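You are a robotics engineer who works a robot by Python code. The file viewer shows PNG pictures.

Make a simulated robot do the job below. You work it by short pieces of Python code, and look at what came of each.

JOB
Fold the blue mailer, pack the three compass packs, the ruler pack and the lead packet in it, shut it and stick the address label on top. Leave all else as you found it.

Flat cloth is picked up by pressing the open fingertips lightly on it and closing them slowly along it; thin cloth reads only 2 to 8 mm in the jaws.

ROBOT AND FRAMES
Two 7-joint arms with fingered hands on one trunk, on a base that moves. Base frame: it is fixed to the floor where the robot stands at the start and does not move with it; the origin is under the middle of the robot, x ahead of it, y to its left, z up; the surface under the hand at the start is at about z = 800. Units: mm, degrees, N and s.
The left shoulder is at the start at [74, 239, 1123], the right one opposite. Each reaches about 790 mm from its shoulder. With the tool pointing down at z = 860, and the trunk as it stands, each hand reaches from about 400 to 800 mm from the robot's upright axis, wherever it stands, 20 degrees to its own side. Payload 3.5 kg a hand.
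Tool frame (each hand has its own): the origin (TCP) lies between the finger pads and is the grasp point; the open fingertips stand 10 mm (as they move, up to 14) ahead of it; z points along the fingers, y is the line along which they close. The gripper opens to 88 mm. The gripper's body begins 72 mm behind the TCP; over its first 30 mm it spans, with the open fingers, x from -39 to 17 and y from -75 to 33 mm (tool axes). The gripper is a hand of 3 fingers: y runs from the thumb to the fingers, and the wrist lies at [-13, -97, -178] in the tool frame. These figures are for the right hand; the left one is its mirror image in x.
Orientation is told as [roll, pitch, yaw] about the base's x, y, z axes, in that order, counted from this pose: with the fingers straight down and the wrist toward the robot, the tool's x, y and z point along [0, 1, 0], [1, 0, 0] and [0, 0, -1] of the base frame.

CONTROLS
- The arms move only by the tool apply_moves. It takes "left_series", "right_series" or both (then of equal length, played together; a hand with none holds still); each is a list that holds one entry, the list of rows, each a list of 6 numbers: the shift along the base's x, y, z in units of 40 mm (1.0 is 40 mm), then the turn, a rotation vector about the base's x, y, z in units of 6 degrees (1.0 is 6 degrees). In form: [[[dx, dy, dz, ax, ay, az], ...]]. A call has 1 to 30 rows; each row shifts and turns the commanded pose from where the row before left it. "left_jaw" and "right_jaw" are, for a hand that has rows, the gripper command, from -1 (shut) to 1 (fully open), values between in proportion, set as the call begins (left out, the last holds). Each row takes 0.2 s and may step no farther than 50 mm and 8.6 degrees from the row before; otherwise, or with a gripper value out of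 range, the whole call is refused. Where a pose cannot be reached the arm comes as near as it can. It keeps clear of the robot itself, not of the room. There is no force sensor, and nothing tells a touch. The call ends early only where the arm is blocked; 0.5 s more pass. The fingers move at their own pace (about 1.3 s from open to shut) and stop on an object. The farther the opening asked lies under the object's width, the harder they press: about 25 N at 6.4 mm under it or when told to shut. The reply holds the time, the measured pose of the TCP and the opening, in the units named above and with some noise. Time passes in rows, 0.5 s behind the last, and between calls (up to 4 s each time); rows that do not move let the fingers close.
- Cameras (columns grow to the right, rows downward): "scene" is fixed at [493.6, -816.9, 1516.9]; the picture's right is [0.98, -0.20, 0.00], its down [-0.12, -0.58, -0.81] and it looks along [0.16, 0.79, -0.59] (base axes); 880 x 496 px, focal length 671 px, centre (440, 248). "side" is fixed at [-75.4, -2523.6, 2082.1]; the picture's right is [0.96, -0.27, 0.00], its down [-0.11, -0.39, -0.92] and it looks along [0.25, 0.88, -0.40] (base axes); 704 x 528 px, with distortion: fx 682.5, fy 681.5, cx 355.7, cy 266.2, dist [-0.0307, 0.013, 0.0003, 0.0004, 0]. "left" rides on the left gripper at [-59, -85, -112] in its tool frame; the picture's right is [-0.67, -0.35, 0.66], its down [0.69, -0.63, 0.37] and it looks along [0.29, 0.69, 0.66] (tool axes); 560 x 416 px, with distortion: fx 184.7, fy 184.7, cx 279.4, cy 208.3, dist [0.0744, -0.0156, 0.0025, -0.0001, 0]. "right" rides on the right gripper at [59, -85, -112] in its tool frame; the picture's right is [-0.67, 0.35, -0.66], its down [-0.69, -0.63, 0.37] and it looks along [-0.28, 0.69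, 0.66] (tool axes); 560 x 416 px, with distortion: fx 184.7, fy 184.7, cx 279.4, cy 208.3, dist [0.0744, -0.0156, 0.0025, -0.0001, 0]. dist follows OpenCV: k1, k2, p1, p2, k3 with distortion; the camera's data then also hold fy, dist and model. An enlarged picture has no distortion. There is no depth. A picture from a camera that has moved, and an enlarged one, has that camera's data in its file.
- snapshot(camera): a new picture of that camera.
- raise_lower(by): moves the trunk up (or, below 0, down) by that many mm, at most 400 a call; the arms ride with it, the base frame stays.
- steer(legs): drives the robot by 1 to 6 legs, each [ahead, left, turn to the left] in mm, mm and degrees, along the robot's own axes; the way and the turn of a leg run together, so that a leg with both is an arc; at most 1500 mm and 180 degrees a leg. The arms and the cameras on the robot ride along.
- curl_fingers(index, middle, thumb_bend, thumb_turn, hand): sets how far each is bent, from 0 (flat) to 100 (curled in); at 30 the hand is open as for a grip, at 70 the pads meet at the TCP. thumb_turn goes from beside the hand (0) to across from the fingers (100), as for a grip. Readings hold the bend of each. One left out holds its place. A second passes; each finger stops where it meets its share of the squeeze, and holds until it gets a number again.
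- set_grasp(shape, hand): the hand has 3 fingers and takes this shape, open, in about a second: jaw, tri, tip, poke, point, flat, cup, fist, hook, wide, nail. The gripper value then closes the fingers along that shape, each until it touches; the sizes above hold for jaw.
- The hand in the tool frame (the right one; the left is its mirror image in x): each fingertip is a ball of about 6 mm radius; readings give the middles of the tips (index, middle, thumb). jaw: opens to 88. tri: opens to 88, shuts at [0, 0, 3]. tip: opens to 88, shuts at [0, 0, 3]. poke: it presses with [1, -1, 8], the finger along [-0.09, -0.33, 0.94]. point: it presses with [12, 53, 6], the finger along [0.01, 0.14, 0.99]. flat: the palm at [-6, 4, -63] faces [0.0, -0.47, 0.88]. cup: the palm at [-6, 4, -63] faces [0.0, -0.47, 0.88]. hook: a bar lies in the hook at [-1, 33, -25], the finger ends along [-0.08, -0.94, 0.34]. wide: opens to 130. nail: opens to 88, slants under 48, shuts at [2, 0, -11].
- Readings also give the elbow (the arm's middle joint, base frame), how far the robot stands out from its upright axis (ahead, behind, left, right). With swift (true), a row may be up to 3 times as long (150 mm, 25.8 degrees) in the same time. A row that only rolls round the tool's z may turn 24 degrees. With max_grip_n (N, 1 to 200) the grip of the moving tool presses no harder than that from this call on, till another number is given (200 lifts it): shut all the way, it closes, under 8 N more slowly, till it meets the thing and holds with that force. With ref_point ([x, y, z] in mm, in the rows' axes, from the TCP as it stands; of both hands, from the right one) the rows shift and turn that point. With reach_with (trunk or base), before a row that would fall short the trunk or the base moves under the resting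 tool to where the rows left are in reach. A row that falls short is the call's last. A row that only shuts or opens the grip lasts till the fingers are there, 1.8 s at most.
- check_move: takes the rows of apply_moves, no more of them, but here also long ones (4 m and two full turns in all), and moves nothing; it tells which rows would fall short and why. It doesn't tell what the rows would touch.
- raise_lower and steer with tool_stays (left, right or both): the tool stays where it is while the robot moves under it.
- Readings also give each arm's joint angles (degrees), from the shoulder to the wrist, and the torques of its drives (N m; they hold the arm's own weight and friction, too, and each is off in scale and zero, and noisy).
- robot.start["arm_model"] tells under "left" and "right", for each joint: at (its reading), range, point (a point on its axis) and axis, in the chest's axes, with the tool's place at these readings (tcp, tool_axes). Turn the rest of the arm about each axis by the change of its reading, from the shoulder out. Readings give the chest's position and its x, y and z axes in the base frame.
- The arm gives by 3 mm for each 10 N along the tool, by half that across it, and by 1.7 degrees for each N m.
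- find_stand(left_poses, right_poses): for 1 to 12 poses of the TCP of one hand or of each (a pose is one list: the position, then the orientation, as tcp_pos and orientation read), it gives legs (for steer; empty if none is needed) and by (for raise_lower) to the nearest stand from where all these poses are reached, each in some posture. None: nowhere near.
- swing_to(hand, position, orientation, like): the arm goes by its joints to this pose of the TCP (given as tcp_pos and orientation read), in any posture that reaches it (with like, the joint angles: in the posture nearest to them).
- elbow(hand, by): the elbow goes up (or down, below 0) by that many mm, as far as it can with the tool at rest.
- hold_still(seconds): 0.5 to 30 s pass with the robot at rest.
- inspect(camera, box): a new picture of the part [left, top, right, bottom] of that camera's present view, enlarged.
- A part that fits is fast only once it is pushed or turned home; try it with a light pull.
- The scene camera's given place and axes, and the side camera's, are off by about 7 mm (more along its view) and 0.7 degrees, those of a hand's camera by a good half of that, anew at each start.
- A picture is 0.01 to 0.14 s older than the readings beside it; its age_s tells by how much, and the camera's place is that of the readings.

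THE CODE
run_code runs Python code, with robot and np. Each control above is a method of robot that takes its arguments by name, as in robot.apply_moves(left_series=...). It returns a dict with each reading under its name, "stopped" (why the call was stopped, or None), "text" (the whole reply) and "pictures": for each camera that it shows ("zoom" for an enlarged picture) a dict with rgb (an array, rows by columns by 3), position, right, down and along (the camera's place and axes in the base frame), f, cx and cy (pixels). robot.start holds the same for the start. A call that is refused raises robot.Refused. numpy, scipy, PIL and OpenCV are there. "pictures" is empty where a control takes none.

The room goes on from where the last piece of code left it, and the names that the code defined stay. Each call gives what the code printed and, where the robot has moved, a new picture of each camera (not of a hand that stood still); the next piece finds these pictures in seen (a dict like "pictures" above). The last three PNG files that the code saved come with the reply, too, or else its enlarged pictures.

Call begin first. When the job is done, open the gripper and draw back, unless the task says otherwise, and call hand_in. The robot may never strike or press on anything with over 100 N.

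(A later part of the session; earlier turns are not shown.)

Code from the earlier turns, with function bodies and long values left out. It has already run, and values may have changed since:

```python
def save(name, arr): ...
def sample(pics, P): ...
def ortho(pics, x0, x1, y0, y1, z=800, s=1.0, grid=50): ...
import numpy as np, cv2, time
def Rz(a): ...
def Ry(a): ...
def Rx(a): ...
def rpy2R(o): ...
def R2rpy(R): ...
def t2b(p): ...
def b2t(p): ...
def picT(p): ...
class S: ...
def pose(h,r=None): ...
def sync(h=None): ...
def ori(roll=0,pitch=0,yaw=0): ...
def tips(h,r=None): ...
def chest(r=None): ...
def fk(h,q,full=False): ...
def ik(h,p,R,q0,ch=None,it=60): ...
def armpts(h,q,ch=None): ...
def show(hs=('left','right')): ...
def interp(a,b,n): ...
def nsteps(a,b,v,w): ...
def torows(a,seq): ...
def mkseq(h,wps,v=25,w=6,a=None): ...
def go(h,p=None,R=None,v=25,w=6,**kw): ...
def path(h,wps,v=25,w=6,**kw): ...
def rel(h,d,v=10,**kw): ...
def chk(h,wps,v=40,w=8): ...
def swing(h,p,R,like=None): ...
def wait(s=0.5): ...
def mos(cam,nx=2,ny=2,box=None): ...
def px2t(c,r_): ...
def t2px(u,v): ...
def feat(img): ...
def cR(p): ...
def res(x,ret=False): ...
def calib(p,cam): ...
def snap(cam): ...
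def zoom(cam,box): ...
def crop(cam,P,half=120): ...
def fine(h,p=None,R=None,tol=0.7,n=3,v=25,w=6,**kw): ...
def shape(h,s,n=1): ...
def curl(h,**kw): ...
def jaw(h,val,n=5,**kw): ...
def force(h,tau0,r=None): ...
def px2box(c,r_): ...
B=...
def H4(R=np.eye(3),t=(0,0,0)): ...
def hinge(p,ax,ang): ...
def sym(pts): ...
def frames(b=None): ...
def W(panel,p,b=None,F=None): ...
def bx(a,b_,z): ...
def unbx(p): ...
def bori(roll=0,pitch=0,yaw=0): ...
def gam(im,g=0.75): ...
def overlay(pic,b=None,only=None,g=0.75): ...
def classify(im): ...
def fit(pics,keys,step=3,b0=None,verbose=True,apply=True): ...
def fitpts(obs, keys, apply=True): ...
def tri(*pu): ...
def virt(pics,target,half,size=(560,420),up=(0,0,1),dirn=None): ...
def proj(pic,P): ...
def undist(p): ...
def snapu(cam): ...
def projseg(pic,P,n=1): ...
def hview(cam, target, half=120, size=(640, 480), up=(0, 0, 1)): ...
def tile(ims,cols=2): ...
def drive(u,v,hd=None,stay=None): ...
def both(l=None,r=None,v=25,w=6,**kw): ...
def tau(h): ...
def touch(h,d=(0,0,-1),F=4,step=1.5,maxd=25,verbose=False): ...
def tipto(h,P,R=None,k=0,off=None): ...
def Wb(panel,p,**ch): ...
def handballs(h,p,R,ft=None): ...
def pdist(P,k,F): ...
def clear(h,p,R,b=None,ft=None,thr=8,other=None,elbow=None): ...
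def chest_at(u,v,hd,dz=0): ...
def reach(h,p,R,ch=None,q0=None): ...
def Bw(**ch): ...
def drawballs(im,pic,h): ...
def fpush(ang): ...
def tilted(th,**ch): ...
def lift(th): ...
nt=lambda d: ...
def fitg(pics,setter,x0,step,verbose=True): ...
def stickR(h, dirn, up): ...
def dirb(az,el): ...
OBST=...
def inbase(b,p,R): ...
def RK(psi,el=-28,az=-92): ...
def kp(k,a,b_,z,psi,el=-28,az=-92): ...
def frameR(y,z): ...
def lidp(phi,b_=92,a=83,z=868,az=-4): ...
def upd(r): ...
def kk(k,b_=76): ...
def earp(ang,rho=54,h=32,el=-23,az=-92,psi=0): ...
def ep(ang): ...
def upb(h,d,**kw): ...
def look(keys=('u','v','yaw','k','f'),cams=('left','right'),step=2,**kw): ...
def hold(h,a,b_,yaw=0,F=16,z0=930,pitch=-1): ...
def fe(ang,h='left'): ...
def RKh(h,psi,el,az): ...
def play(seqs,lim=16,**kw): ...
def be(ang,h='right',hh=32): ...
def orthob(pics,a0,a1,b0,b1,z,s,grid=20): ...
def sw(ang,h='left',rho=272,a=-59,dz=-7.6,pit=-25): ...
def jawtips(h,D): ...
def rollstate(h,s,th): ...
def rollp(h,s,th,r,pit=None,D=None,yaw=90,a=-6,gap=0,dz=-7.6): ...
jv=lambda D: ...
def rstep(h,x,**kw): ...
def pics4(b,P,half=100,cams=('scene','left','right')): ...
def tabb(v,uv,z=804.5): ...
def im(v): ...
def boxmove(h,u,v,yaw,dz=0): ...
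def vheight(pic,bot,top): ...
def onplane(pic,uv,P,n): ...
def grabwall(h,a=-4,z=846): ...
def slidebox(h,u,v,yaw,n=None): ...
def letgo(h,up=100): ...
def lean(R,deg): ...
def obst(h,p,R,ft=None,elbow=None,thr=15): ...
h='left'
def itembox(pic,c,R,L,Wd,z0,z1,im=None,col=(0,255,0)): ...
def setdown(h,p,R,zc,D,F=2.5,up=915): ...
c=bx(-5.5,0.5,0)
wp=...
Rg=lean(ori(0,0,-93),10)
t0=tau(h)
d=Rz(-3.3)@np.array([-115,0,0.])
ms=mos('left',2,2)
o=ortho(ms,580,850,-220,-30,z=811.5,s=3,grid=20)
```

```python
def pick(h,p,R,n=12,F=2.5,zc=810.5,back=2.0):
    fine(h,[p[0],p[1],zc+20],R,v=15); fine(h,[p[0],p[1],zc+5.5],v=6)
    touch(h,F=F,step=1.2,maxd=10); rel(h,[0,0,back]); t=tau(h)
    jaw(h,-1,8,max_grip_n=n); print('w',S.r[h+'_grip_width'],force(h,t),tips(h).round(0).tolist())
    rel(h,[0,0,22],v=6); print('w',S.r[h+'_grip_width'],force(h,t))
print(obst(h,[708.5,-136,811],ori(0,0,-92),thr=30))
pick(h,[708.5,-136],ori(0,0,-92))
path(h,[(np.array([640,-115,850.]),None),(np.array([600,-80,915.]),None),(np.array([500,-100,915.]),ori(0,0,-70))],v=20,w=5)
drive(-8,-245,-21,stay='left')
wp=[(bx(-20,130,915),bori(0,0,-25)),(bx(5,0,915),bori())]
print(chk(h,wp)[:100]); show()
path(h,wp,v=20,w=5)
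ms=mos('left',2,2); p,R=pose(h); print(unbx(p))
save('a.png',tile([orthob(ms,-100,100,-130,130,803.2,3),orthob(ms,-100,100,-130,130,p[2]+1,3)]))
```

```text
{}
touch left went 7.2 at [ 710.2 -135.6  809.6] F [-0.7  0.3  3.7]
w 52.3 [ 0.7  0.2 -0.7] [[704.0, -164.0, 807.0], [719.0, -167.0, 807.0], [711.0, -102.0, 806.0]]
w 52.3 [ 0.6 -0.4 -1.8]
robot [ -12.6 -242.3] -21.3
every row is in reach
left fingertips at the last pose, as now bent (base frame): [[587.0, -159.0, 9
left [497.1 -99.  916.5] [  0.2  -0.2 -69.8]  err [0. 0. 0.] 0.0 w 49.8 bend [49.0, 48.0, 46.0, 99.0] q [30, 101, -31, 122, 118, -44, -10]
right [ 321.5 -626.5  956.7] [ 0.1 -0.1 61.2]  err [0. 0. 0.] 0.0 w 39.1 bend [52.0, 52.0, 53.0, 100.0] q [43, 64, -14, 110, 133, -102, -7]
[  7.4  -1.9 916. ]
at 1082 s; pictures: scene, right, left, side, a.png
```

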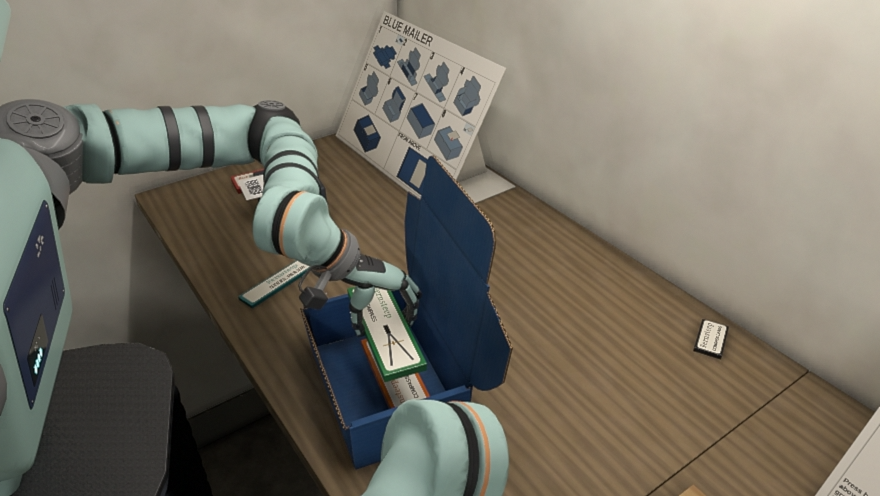

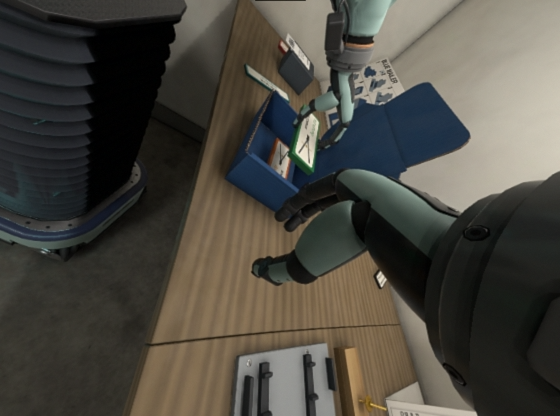

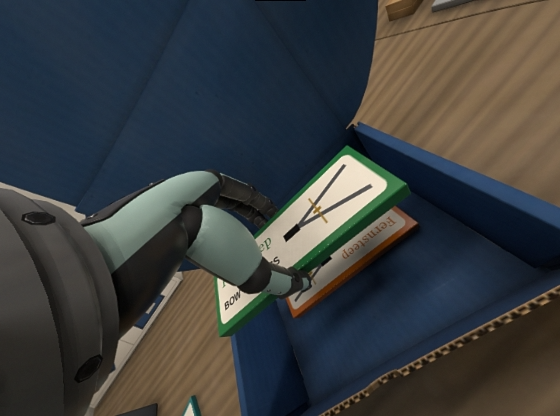

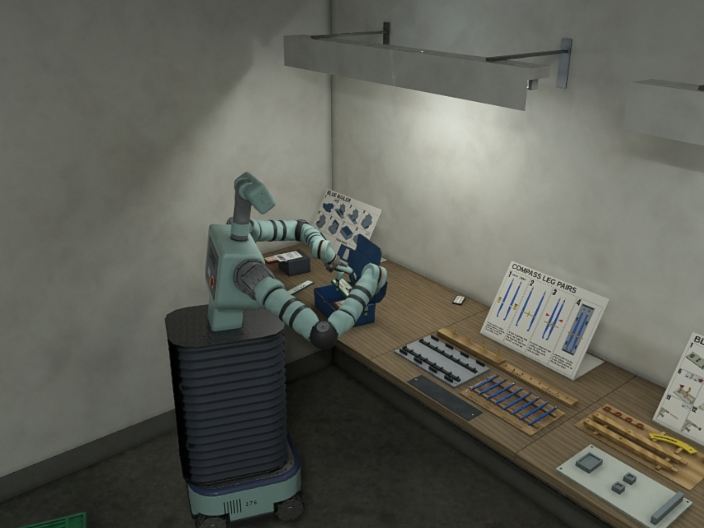

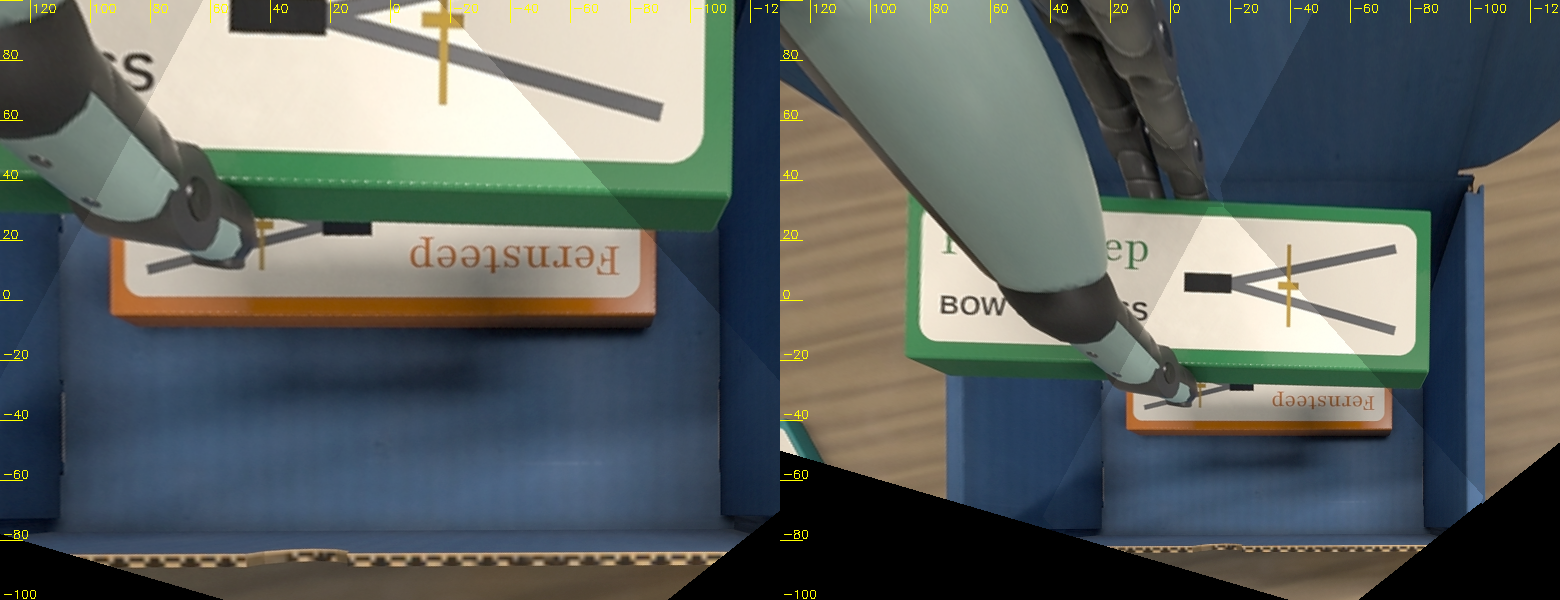

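```python
setdown(h,bx(19.5,-1.5,0),bori(0,0,1.6),826.0,76)
ms=mos('left',2,2); save('a.png',orthob(ms,-100,100,-130,130,827,3))
```

```text
touch left went 6.0 at [ 457.1 -378.2  826. ] F [ 0.9 -0.4  3.2]
[array([ 58.,  -7., 822.]), array([ 57.,   8., 822.]), array([-19.,  -4., 822.])]
at 1094 s; pictures: scene, left, side, a.png
```

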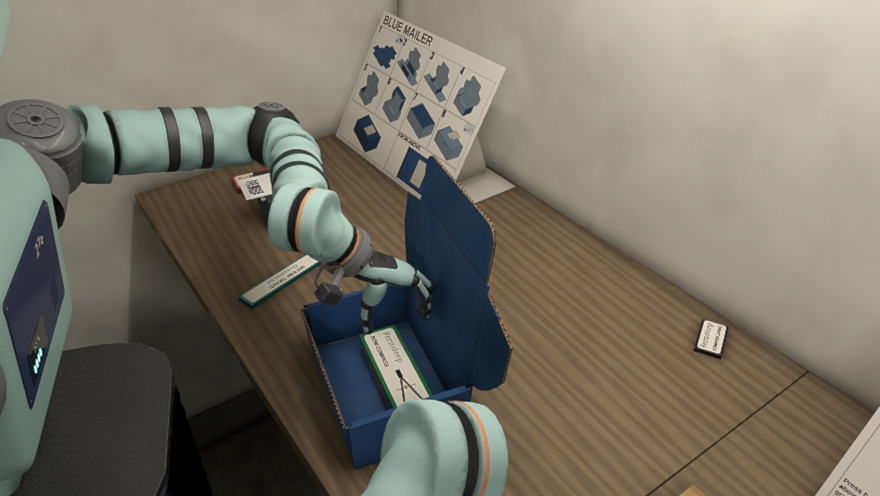

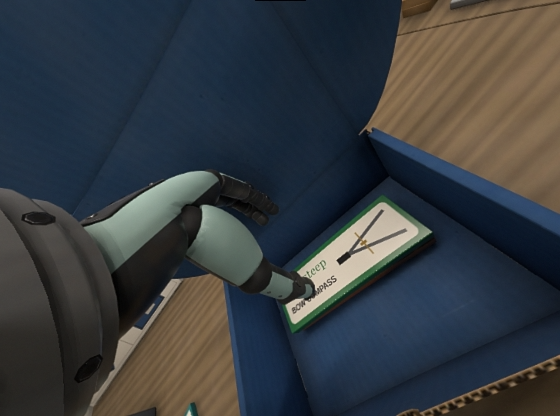

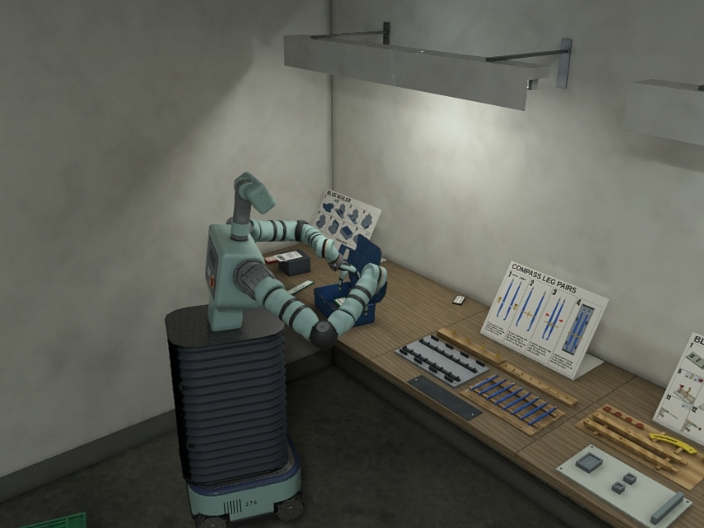

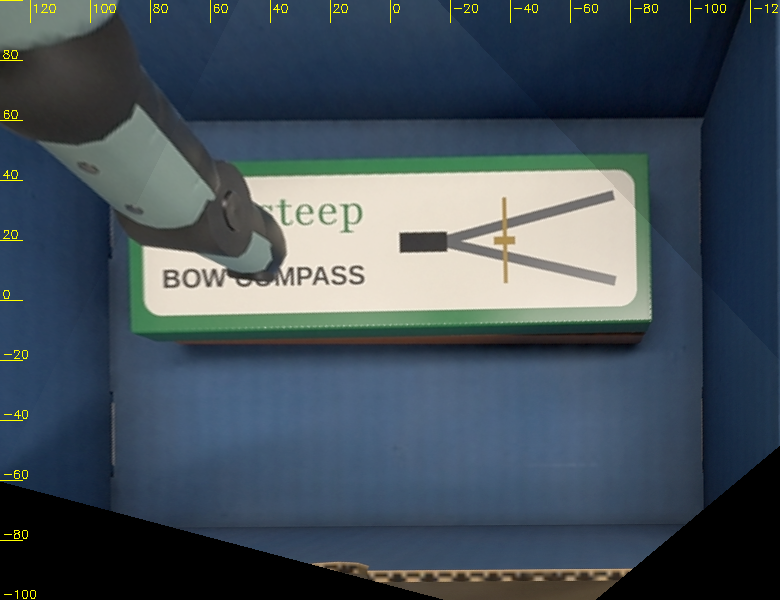

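```python
for st in [None,(10,-290,-22),(10,-250,-15),(10,-220,-10),(10,-200,0)]:
    ch=None if st is None else chest_at(*st); print(st)
    q0=S.r['left_joint angles']
    for p,yw in [([450,-100,940],0),([480,50,950],40),([540,200,930],75),([567,268,900],90),([567,268,811],90)]:
        R=ori(0,0,yw); q=reach('left',np.array(p,float),R,ch,q0=q0); q0=q[0]; print('  ',p,yw,q[:2],q[2].round(0),obst('left',p,R,elbow=q[2],thr=20))
```

```text
None
   [450, -100, 940] 0 ([25, 52, 1, 142, 113, -162, 132], 20.0) [317. 129. 949.] {}
   [480, 50, 950] 40 ([3, 69, 20, 137, 111, -157, 152], 0.2) [ 250.  217. 1015.] {}
   [540, 200, 930] 75 ([6, 64, 25, 106, 97, -159, 154], 0.3) [256. 206. 997.] {}
   [567, 268, 900] 90 ([15, 60, 25, 85, 73, -148, 140], 0.1) [284. 180. 980.] {'mid-lwall': 18}
   [567, 268, 811] 90 ([12, 57, 17, 79, 60, -126, 134], 0.0) [268. 178. 961.] {'thb-disp': 0, 'thbT-disp': 13, 'thb-label': 11, 'mid-lwall': 18}
(10, -290, -22)
   [450, -100, 940] 0 ([15, 50, 18, 142, 120, -162, 122], 38.5) [301. 103. 936.] {}
   [480, 50, 950] 40 ([-8, 58, 37, 139, 107, -157, 137], 0.1) [222. 167. 976.] {}
   [540, 200, 930] 75 ([4, 55, 39, 106, 84, -157, 135], 0.0) [260. 143. 958.] {}
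   [567, 268, 900] 90 ([10, 58, 36, 83, 64, -139, 126], 0.0) [288. 140. 974.] {'mid-lwall': 18}
   [567, 268, 811] 90 ([6, 55, 27, 78, 54, -119, 122], 0.0) [271. 136. 955.] {'thb-disp': 0, 'thbT-disp': 13, 'thb-label': 11, 'mid-lwall': 18}
(10, -250, -15)
   [450, -100, 940] 0 ([33, 51, -9, 142, 113, -162, 134], 20.5) [325. 134. 954.] {}
   [480, 50, 950] 40 ([13, 70, 9, 138, 112, -158, 155], 0.2) [ 256.  223. 1020.] {}
   [540, 200, 930] 75 ([14, 66, 15, 107, 100, -160, 156], 0.2) [ 257.  215. 1002.] {}
   [567, 268, 900] 90 ([22, 58, 17, 86, 75, -150, 143], 0.1) [286. 185. 977.] {'mid-lwall': 18}
   [567, 268, 811] 90 ([18, 56, 9, 81, 61, -127, 135], 0.0) [269. 183. 959.] {'thb-disp': 0, 'thbT-disp': 13, 'thb-label': 11, 'mid-lwall': 18}
(10, -220, -10)
   [450, -100, 940] 0 ([43, 47, -24, 142, 108, -162, 141], 0.6) [332. 153. 962.] {}
   [480, 50, 950] 40 ([36, 72, -16, 136, 114, -156, 164], 0.0) [ 282.  248. 1049.] {}
   [540, 200, 930] 75 ([29, 72, -8, 107, 105, -155, 165], 0.1) [ 265.  256. 1040.] {}
   [567, 268, 900] 90 ([33, 63, -4, 87, 88, -151, 157], 0.0) [ 282.  232. 1008.] {'mid-lwall': 18}
   [567, 268, 811] 90 ([28, 56, -7, 81, 68, -131, 145], 0.0) [271. 217. 969.] {'thb-disp': 0, 'thbT-disp': 13, 'thb-label': 11, 'mid-lwall': 18}
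(10, -200, 0)
   [450, -100, 940] 0 ([75, 52, -59, 133, 89, -122, 130], 0.0) [ 342.  198. 1082.] {}
   [480, 50, 950] 40 ([76, 71, -62, 128, 102, -130, 157], 0.2) [ 289.  264. 1132.] {}
   [540, 200, 930] 75 ([73, 75, -62, 101, 102, -128, 160], 0.0) [ 271.  278. 1130.] {'arm-lwall': 15}
   [567, 268, 900] 90 ([71, 70, -62, 80, 98, -124, 157], 0.0) [ 285.  266. 1110.] {'mid-lwall': 18}
   [567, 268, 811] 90 ([63, 63, -63, 74, 86, -112, 154], 0.3) [ 289.  254. 1063.] {'thb-disp': 0, 'thbT-disp': 13, 'thb-label': 11, 'mid-lwall': 18}
at 1094 s; pictures: none, as the robot has not moved
```

```python
wp=[(bx(-10,0,920),bori()),(np.array([450,-130,918.]),ori(0,-5,-15)),(np.array([500,30,915.]),ori(0,-8,20)),(np.array([530,150,915.]),ori(0,-8,50)),(np.array([555,235,905.]),ori(0,-5,75))]
t=chk(h,wp); print(t[:300])
if t.startswith('every'):
    path(h,wp,v=20,w=5); show()
    ms=mos('left',2,2)
    save('a.png',gam(ortho(ms,420,720,130,380,z=812,s=2.5,grid=20)))
    save('b.png',gam(hview('left',[567,268,812],130,size=(880,600))['rgb']))
```

```text
left hand would fall short: row 2, 3, 4 (row 2: joint 4, 6 at its end (1 is at the shoulder); short by 67.0 mm and 1.0 degrees; another posture of the arm reaches the last pose; with reach_with the robot looks for a place from which the rows are in reach)
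left fingertips at the last pose, as now ben
at 1094 s; pictures: scene, side
```

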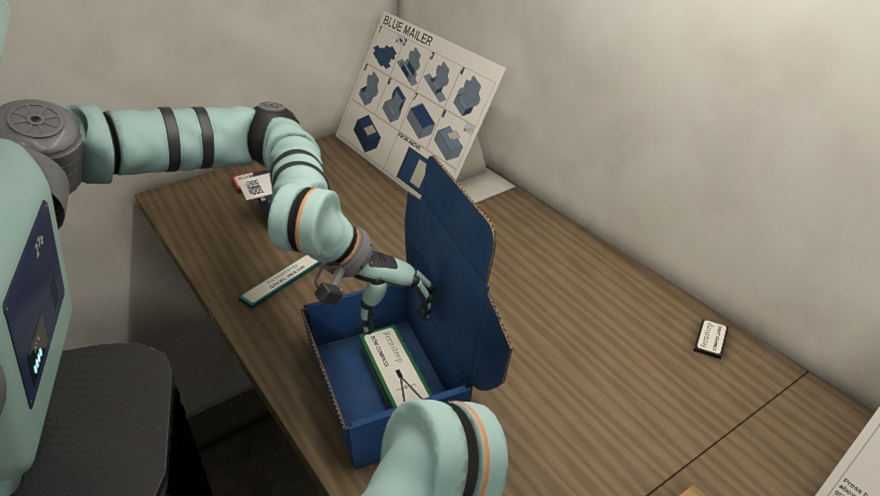

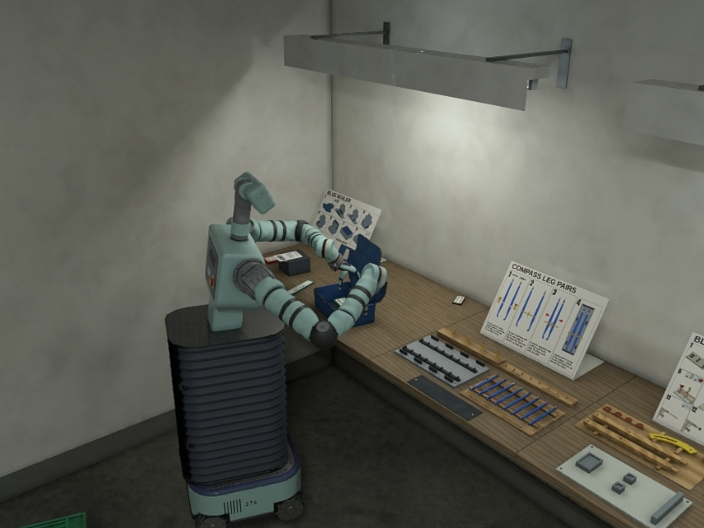

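```python
wp=[(bx(-10,0,920),bori()),(bx(-10,130,920),bori(0,0,-25)),(np.array([500,-130,918.]),ori(0,0,-45)),(np.array([590,-40,915.]),ori(0,0,-15)),(np.array([600,90,915.]),ori(0,-3,25)),(np.array([580,190,910.]),ori(0,-3,55)),(np.array([560,235,905.]),ori(0,-3,75))]
t=chk(h,wp); print(t[:300])
for x in wp: print(clear(h,*x,thr=15),obst(h,*x))
if t.startswith('every'):
    path(h,wp,v=20,w=5); show(); print(b2t(S.r['left_elbow']) if 'left_elbow' in S.r else [k for k in S.r if 'elbow' in k])
    ms=mos('left',2,2)
    save('a.png',gam(ortho(ms,420,720,130,380,z=812,s=2.5,grid=20)))
    save('b.png',gam(hview('left',[567,268,812],130,size=(880,600))['rgb']))
```

```text
every row is in reach
left fingertips at the last pose, as now bent (base frame): [[416.0, 482.0, 904.0], [401.0, 480.0, 904.0], [423.0, 406.0, 900.0]]
{} {}
{} {}
{} {}
{} {}
{} {}
{} {}
{} {}
left [560.2 235.8 905.6] [ 0.  -3.2 74.7]  err [0.2 0.8 0.6] 0.4 w 65.0 bend [41.0, 41.0, 40.0, 99.0] q [19, 112, -38, 100, 91, -85, 140]
right [ 322.7 -627.5  956.9] [ 0.1  0.  61. ]  err [ 1.2 -1.   0.2] 0.2 w 39.1 bend [52.0, 52.0, 53.0, 100.0] q [43, 64, -14, 110, 133, -102, -7]
[ 277.2  207.7 1213.2]
at 1103 s; pictures: scene, left, side, a.png, b.png
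```

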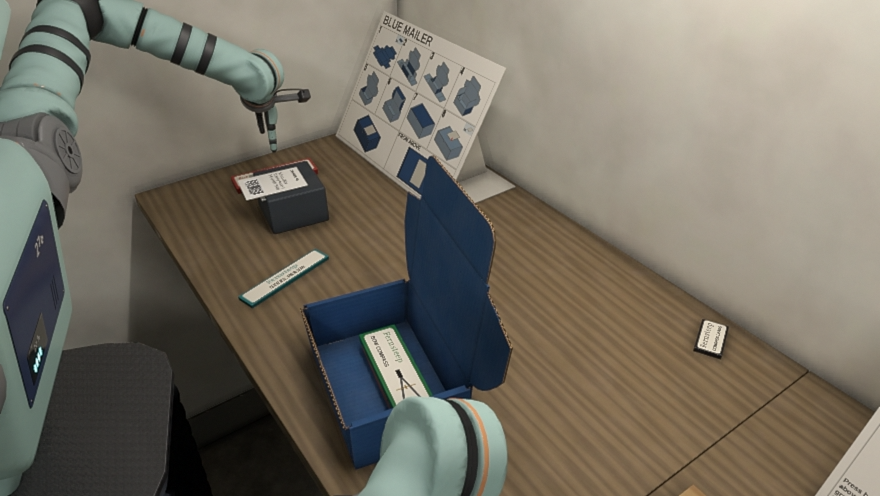

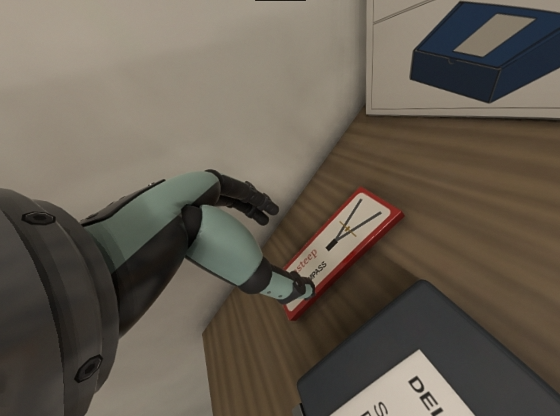

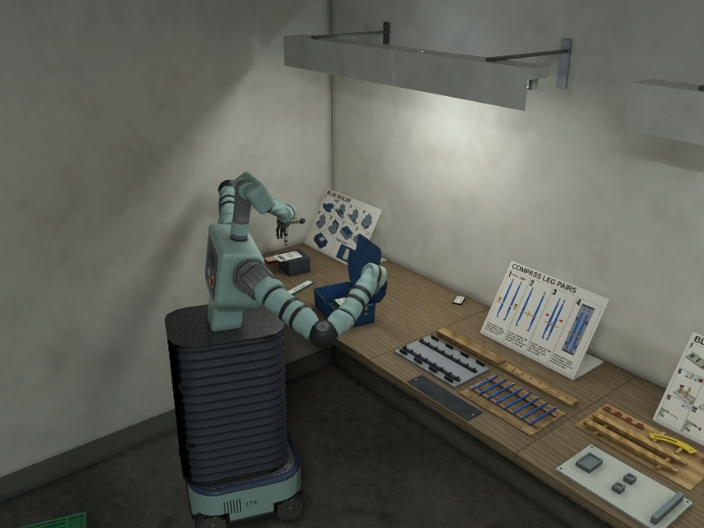

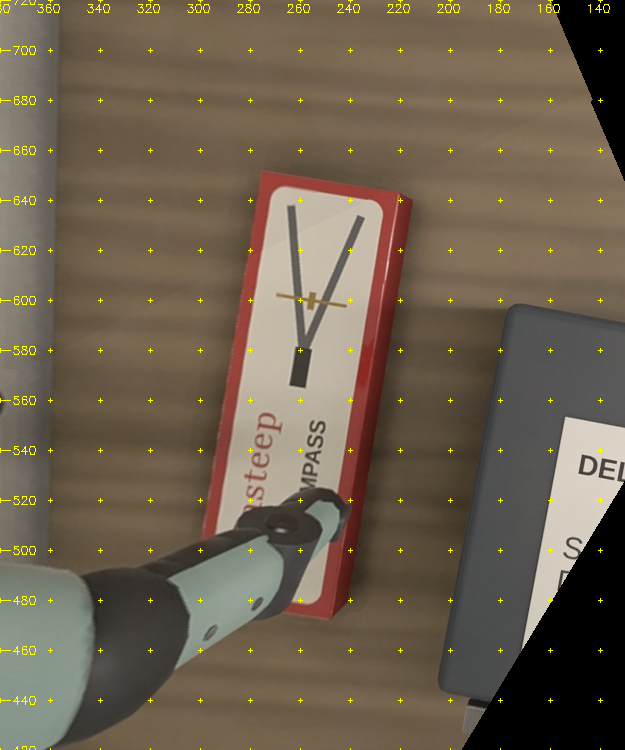

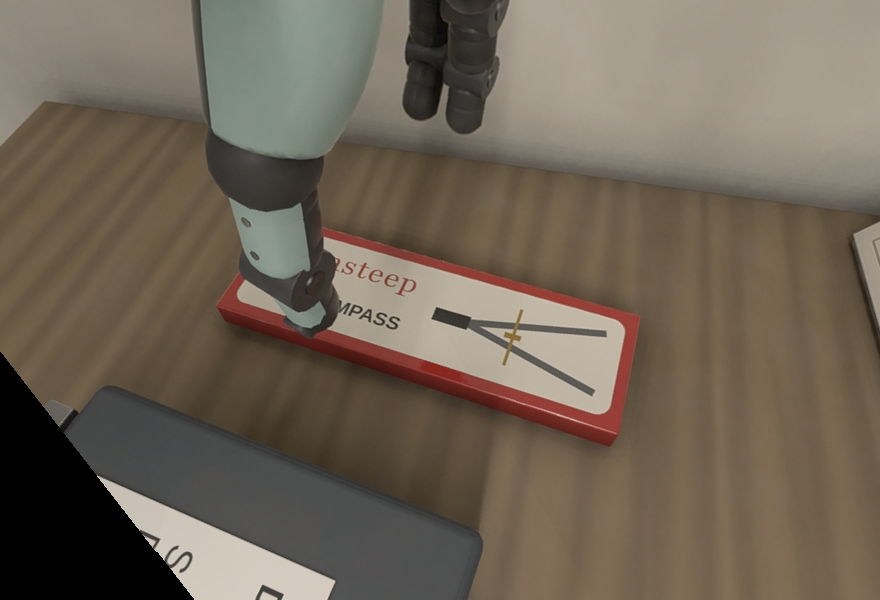

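```python
c=ms[0]['position']; print(c)
def atz(P,z0,z,c): P=np.array([P[0],P[1],z0]); return c+(P-c)*(z-c[2])/(z0-c[2])
e1,e2=atz((598,177),812,862,c),atz((445,205),812,862,c); print(e1,e2,atz((553,154),812,863,c),atz((460,172),812,863,c))
R=ori(0,0,80.8); n=Rz(-9.2)@np.array([0,1,0])
print('edge offset from pack centre',(e1-np.array([562,261.8,0]))@n,(e2-np.array([562,261.8,0]))@n)
nm,P,r=handballs(h,np.array([562,261.8,811]),R,[[-5,40,3],[9,40,3],[0,-40,2]])
for a_,p_,r_ in zip(nm,P,r):
    if p_[2]-r_<875 and a_.startswith(('thb','palm','ring')): print(a_,round((p_-np.array([562,261.8,0]))@n-r_),round(p_[2]))
print(chk(h,[(np.array([562,261.8,880]),R),(np.array([562,261.8,811]),R)])[:100])
```

```text
[ 591.7  133.  1011.4]
[596.4 166.  862. ] [481.8 186.9 862. ] [562.9 148.6 863. ] [493.7 162.  863. ]
edge offset from pack centre -89.10493135764354 -86.7239792333523
thb -41 888
thb -45 879
thb -50 869
thb -54 860
thb -58 851
thb -56 851
thb -56 845
thb -55 840
thb -55 834
thb -55 828
thb -55 822
thbT -46 809
palm 2 877
palm -8 883
palm -17 888
palm 2 877
palm -8 883
palm -17 888
every row is in reach
left fingertips at the last pose, as now bent (base frame): [[402.0, 507.0, 80
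at 1103 s; pictures: scene, side
```

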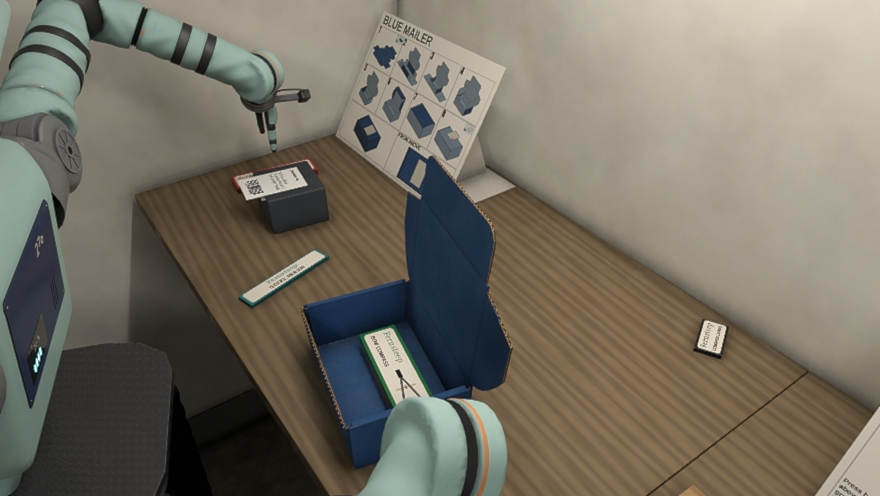

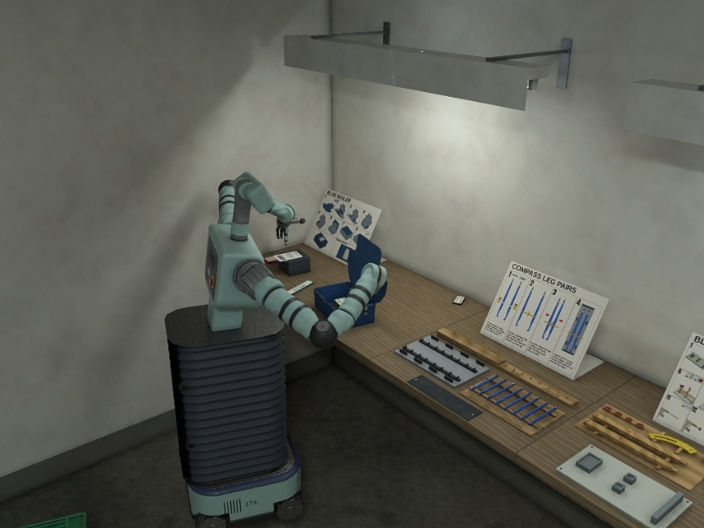

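```python
jaw(h,jv(82),3)
go(h,[562,260.3,885],R,v=15,w=4)
pick(h,[562,260.3],R)
go(h,[562,258,912],None,v=15)
v=hview('left',pose(h)[0],90); save('a.png',gam(v['rgb']))
```

```text
touch left went 9.6 at [561.1 260.8 810.7] F [-1.6 -0.4  6. ]
w 50.3 [ 0.4 -1.2  0. ] [[571.0, 288.0, 807.0], [558.0, 292.0, 807.0], [556.0, 228.0, 807.0]]
w 50.1 [ 1.4 -1.  -4.1]
at 1120 s; pictures: scene, left, side, a.png
```

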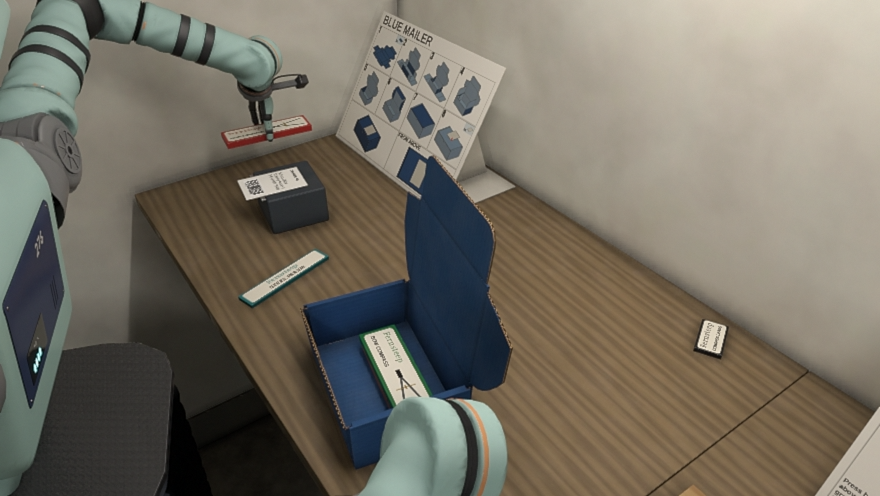

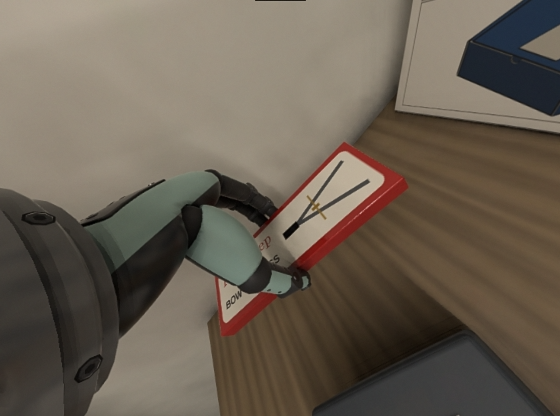

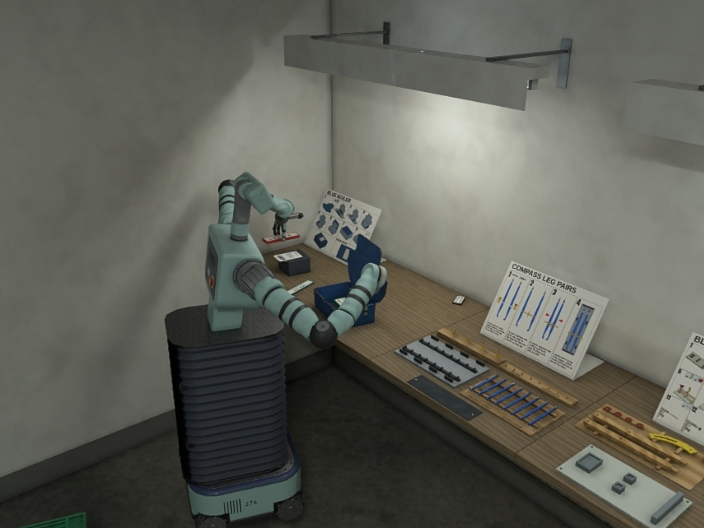

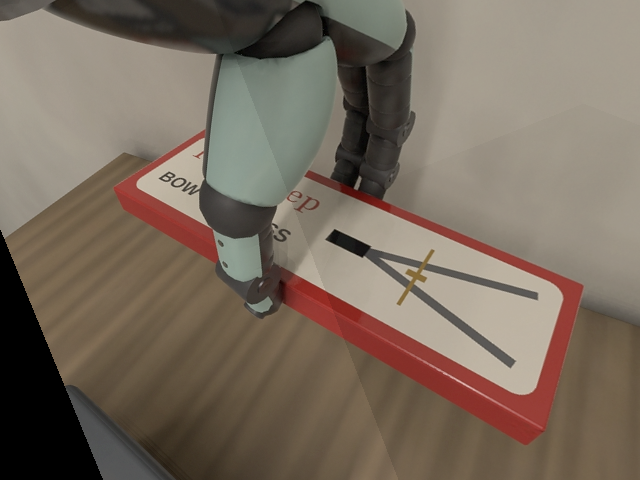

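```python
wp=[(np.array([570,200,915.]),ori(0,0,62)),(np.array([600,90,915.]),ori(0,0,25)),(np.array([590,-40,915.]),ori(0,0,-15)),(np.array([500,-130,918.]),ori(0,0,-45)),(bx(-10,130,918),bori(0,0,-25)),(bx(10,0,915),bori())]
t=chk(h,wp); print(t[:200])
if t.startswith('every'):
    path(h,wp,v=20,w=5); show()
    ms=mos('left',2,2); p,R=pose(h); print(unbx(p))
    save('a.png',tile([orthob(ms,-100,100,-130,130,827,3),orthob(ms,-100,100,-130,130,p[2]+1,3)]))
```

```text
every row is in reach
left fingertips at the last pose, as now bent (base frame): [[593.0, -157.0, 913.0], [591.0, -143.0, 912.0], [530.0, -162.0, 912.0]]
left [ 450.4 -370.9  913.3] [ -0.   -0.3 -15. ]  err [ 1.6  2.8 -1.7] 0.6 w 49.5 bend [48.0, 48.0, 48.0, 100.0] q [78, 39, -64, 118, 86, -126, 137]
right [ 322.6 -629.6  957.1] [ 0.1 -0.1 61. ]  err [ 1.2 -3.   0.4] 0.2 w 39.1 bend [52.0, 52.0, 53.0, 100.0] q [43, 64, -14, 110, 133, -102, -7]
[ 10.8   3.1 913.3]
at 1129 s; pictures: scene, left, side, a.png
```

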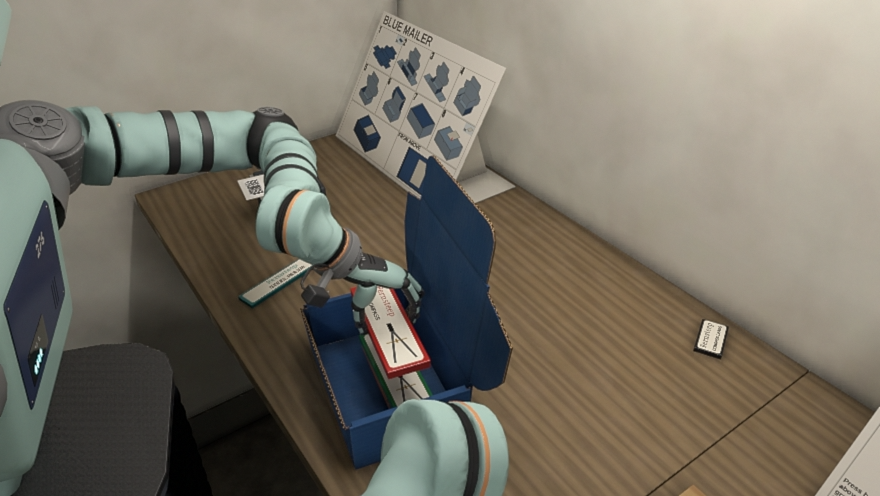

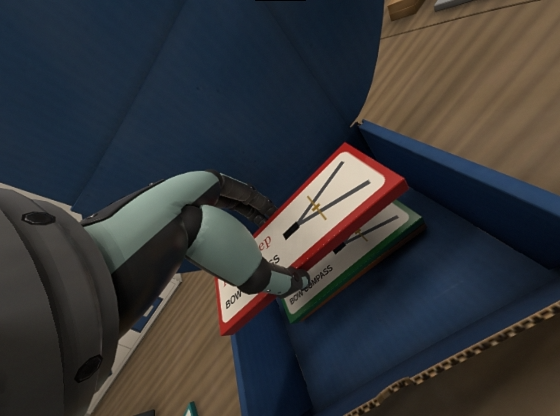

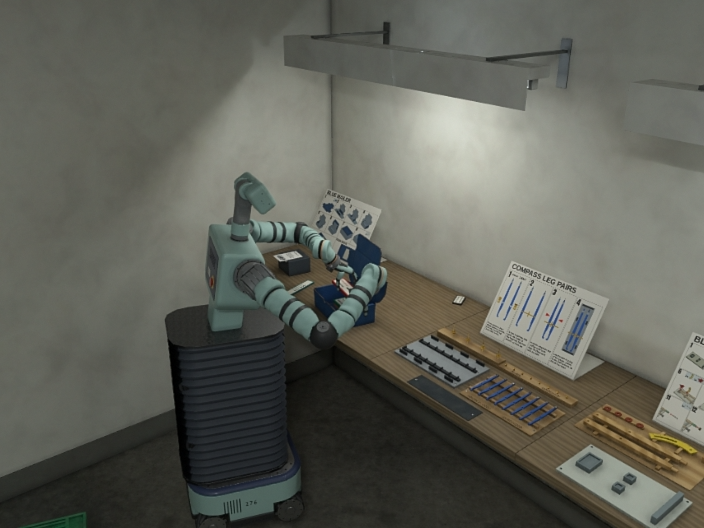

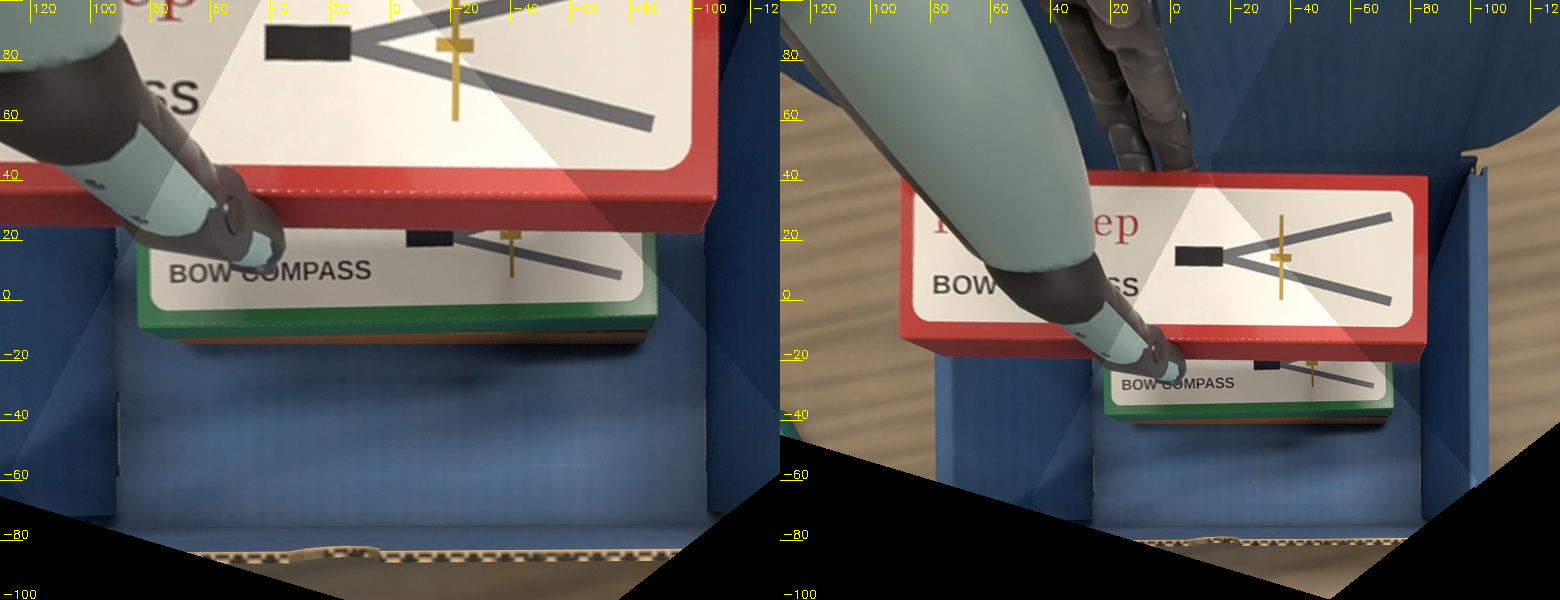

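```python
setdown(h,bx(17,0,0),bori(0,0,0.3),838.0,76)
ms=mos('left',2,2); i1=orthob(ms,-100,100,-130,130,839,3)
wp=[(bx(-10,0,920),None),(bx(-20,130,920),bori(0,0,-25)),(np.array([440,-100,900.]),ori(0,0,-70)),(np.array([434,-66,860.]),ori(0,0,-76))]
t=chk(h,wp); print(t[:200])
for x in wp[1:]: print(clear(h,*x,thr=15),obst(h,*x))
path(h,wp); jaw(h,jv(62),3)
ms=mos('left',2,2); show()
save('a.png',tile([i1,gam(ortho(ms,330,540,-160,30,z=806,s=3,grid=20))]))
```

```text
touch left went 4.8 at [ 457.  -375.5  838.5] F [-1.1  1.6  3.7]
[array([ 57.,  -6., 835.]), array([ 56.,   9., 835.]), array([-22.,   0., 836.])]
every row is in reach
left fingertips at the last pose, as now bent (base frame): [[443.0, 85.0, 858.0], [454.0, 94.0, 858.0], [400.0, 149.0, 859.0]]
{} {}
{} {}
{} {}
left [436.  -68.1 864.3] [  0.   -0.2 -76.1]  err [ 2.  -2.1  4.3] 0.2 w 49.6 bend [47.0, 47.0, 48.0, 100.0] q [9, 111, -29, 129, 127, -24, -39]
right [ 322.4 -628.1  956.2] [ 0.1  0.  61. ]  err [ 0.9 -1.6 -0.5] 0.2 w 39.1 bend [52.0, 52.0, 53.0, 100.0] q [43, 64, -14, 110, 132, -102, -7]
at 1145 s; pictures: scene, left, side, a.png
```

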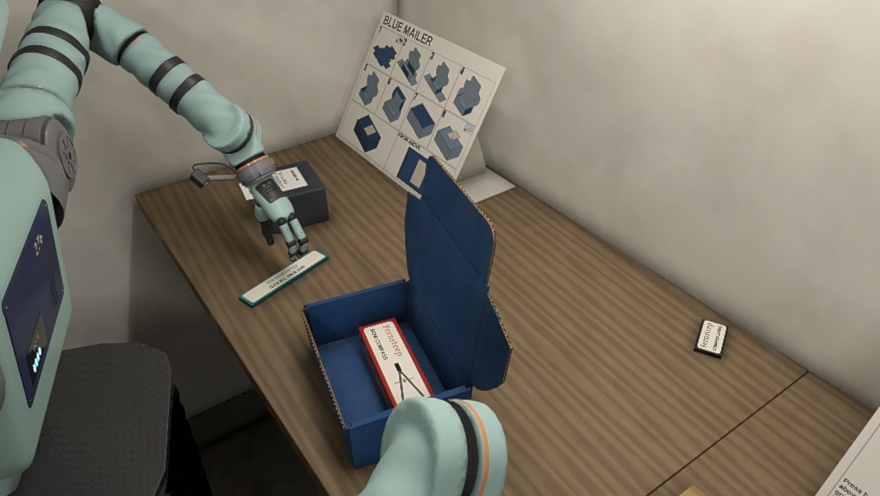

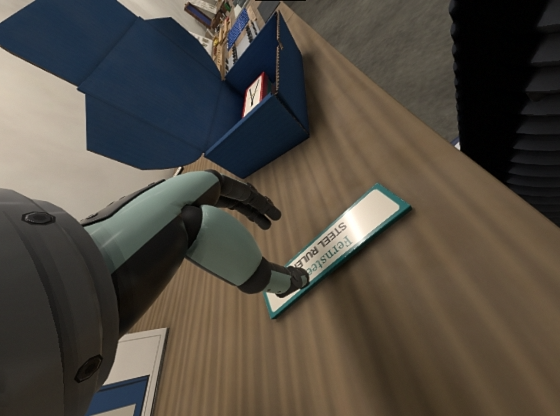

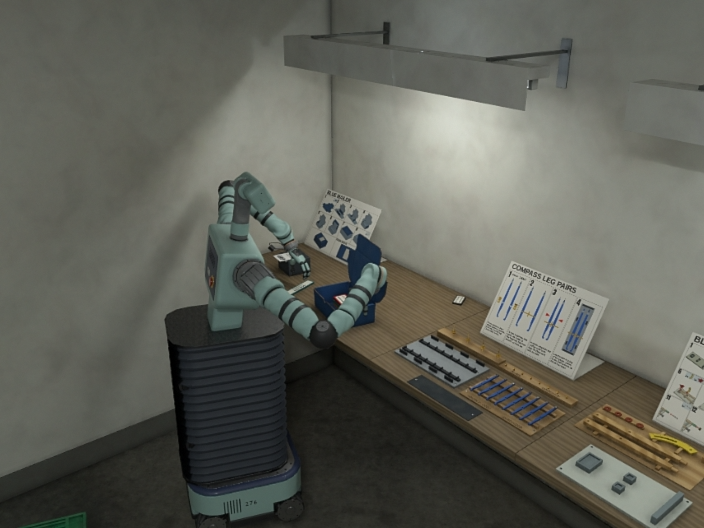

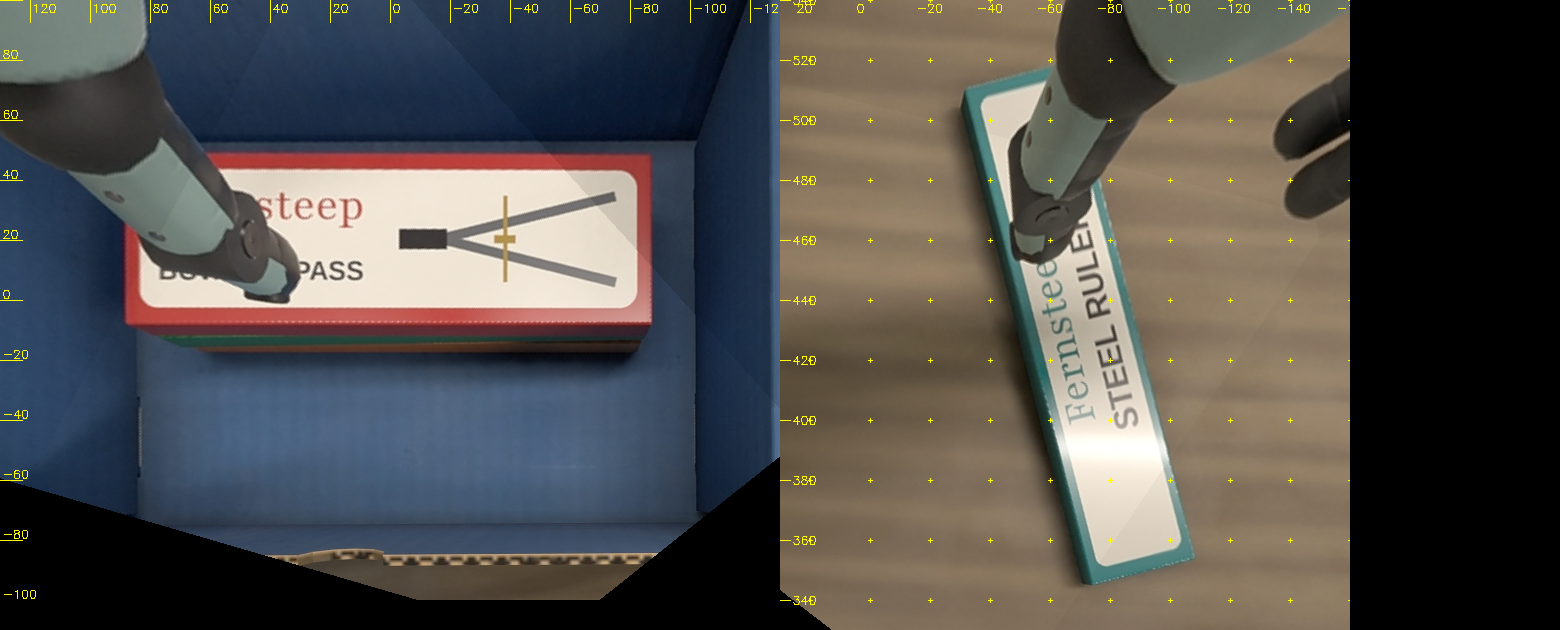

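```python
upd(robot.elbow(hand='left',by=-150)); sync('left'); show()
R=ori(0,0,-75.9); p=[432.3,-68.5]
jaw(h,jv(58),3)
fine(h,[p[0],p[1],830],R,v=15); fine(h,[p[0],p[1],816],v=6)
touch(h,F=3,step=1.0,maxd=10); print(tips(h)); t0=tau(h)
jaw(h,-1,8,max_grip_n=10); print('w',S.r[h+'_grip_width'],force(h,t0),tips(h).round(1).tolist())
rel(h,[0,0,8],v=3); print('w',S.r[h+'_grip_width'],force(h,t0),tips(h).round(1).tolist())
v=hview('left',pose(h)[0],60); save('a.png',tile([gam(v['rgb']),crop('scene',pose(h)[0],70)['rgb']]))
```

```text
left [434.5 -67.2 864.4] [ -0.1  -0.1 -76.2]  err [0. 0. 0.] 0.0 w 49.6 bend [47.0, 47.0, 48.0, 100.0] q [-10, 78, 10, 128, 110, -65, -12]
right [ 322.  -628.1  956.5] [ 0.1  0.  61. ]  err [ 0.5 -1.5 -0.2] 0.2 w 39.1 bend [52.0, 52.0, 53.0, 100.0] q [43, 64, -14, 110, 133, -102, -7]
touch left went 9.0 at [432.8 -69.  809.1] F [ 0.4 -1.1  4.3]
[[434.7 -97.6 806.7]
 [448.5 -94.7 806.6]
 [426.1 -40.9 806.8]]
w 30.8 [ 0.5 -2.6  1.6] [[434.1, -92.5, 806.8], [447.8, -89.6, 807.7], [427.6, -48.7, 808.0]]
w 30.2 [-0.7  0.7 -4.6] [[433.8, -90.4, 812.1], [447.1, -86.1, 813.2], [426.5, -46.5, 813.4]]
at 1161 s; pictures: scene, left, side, a.png
```

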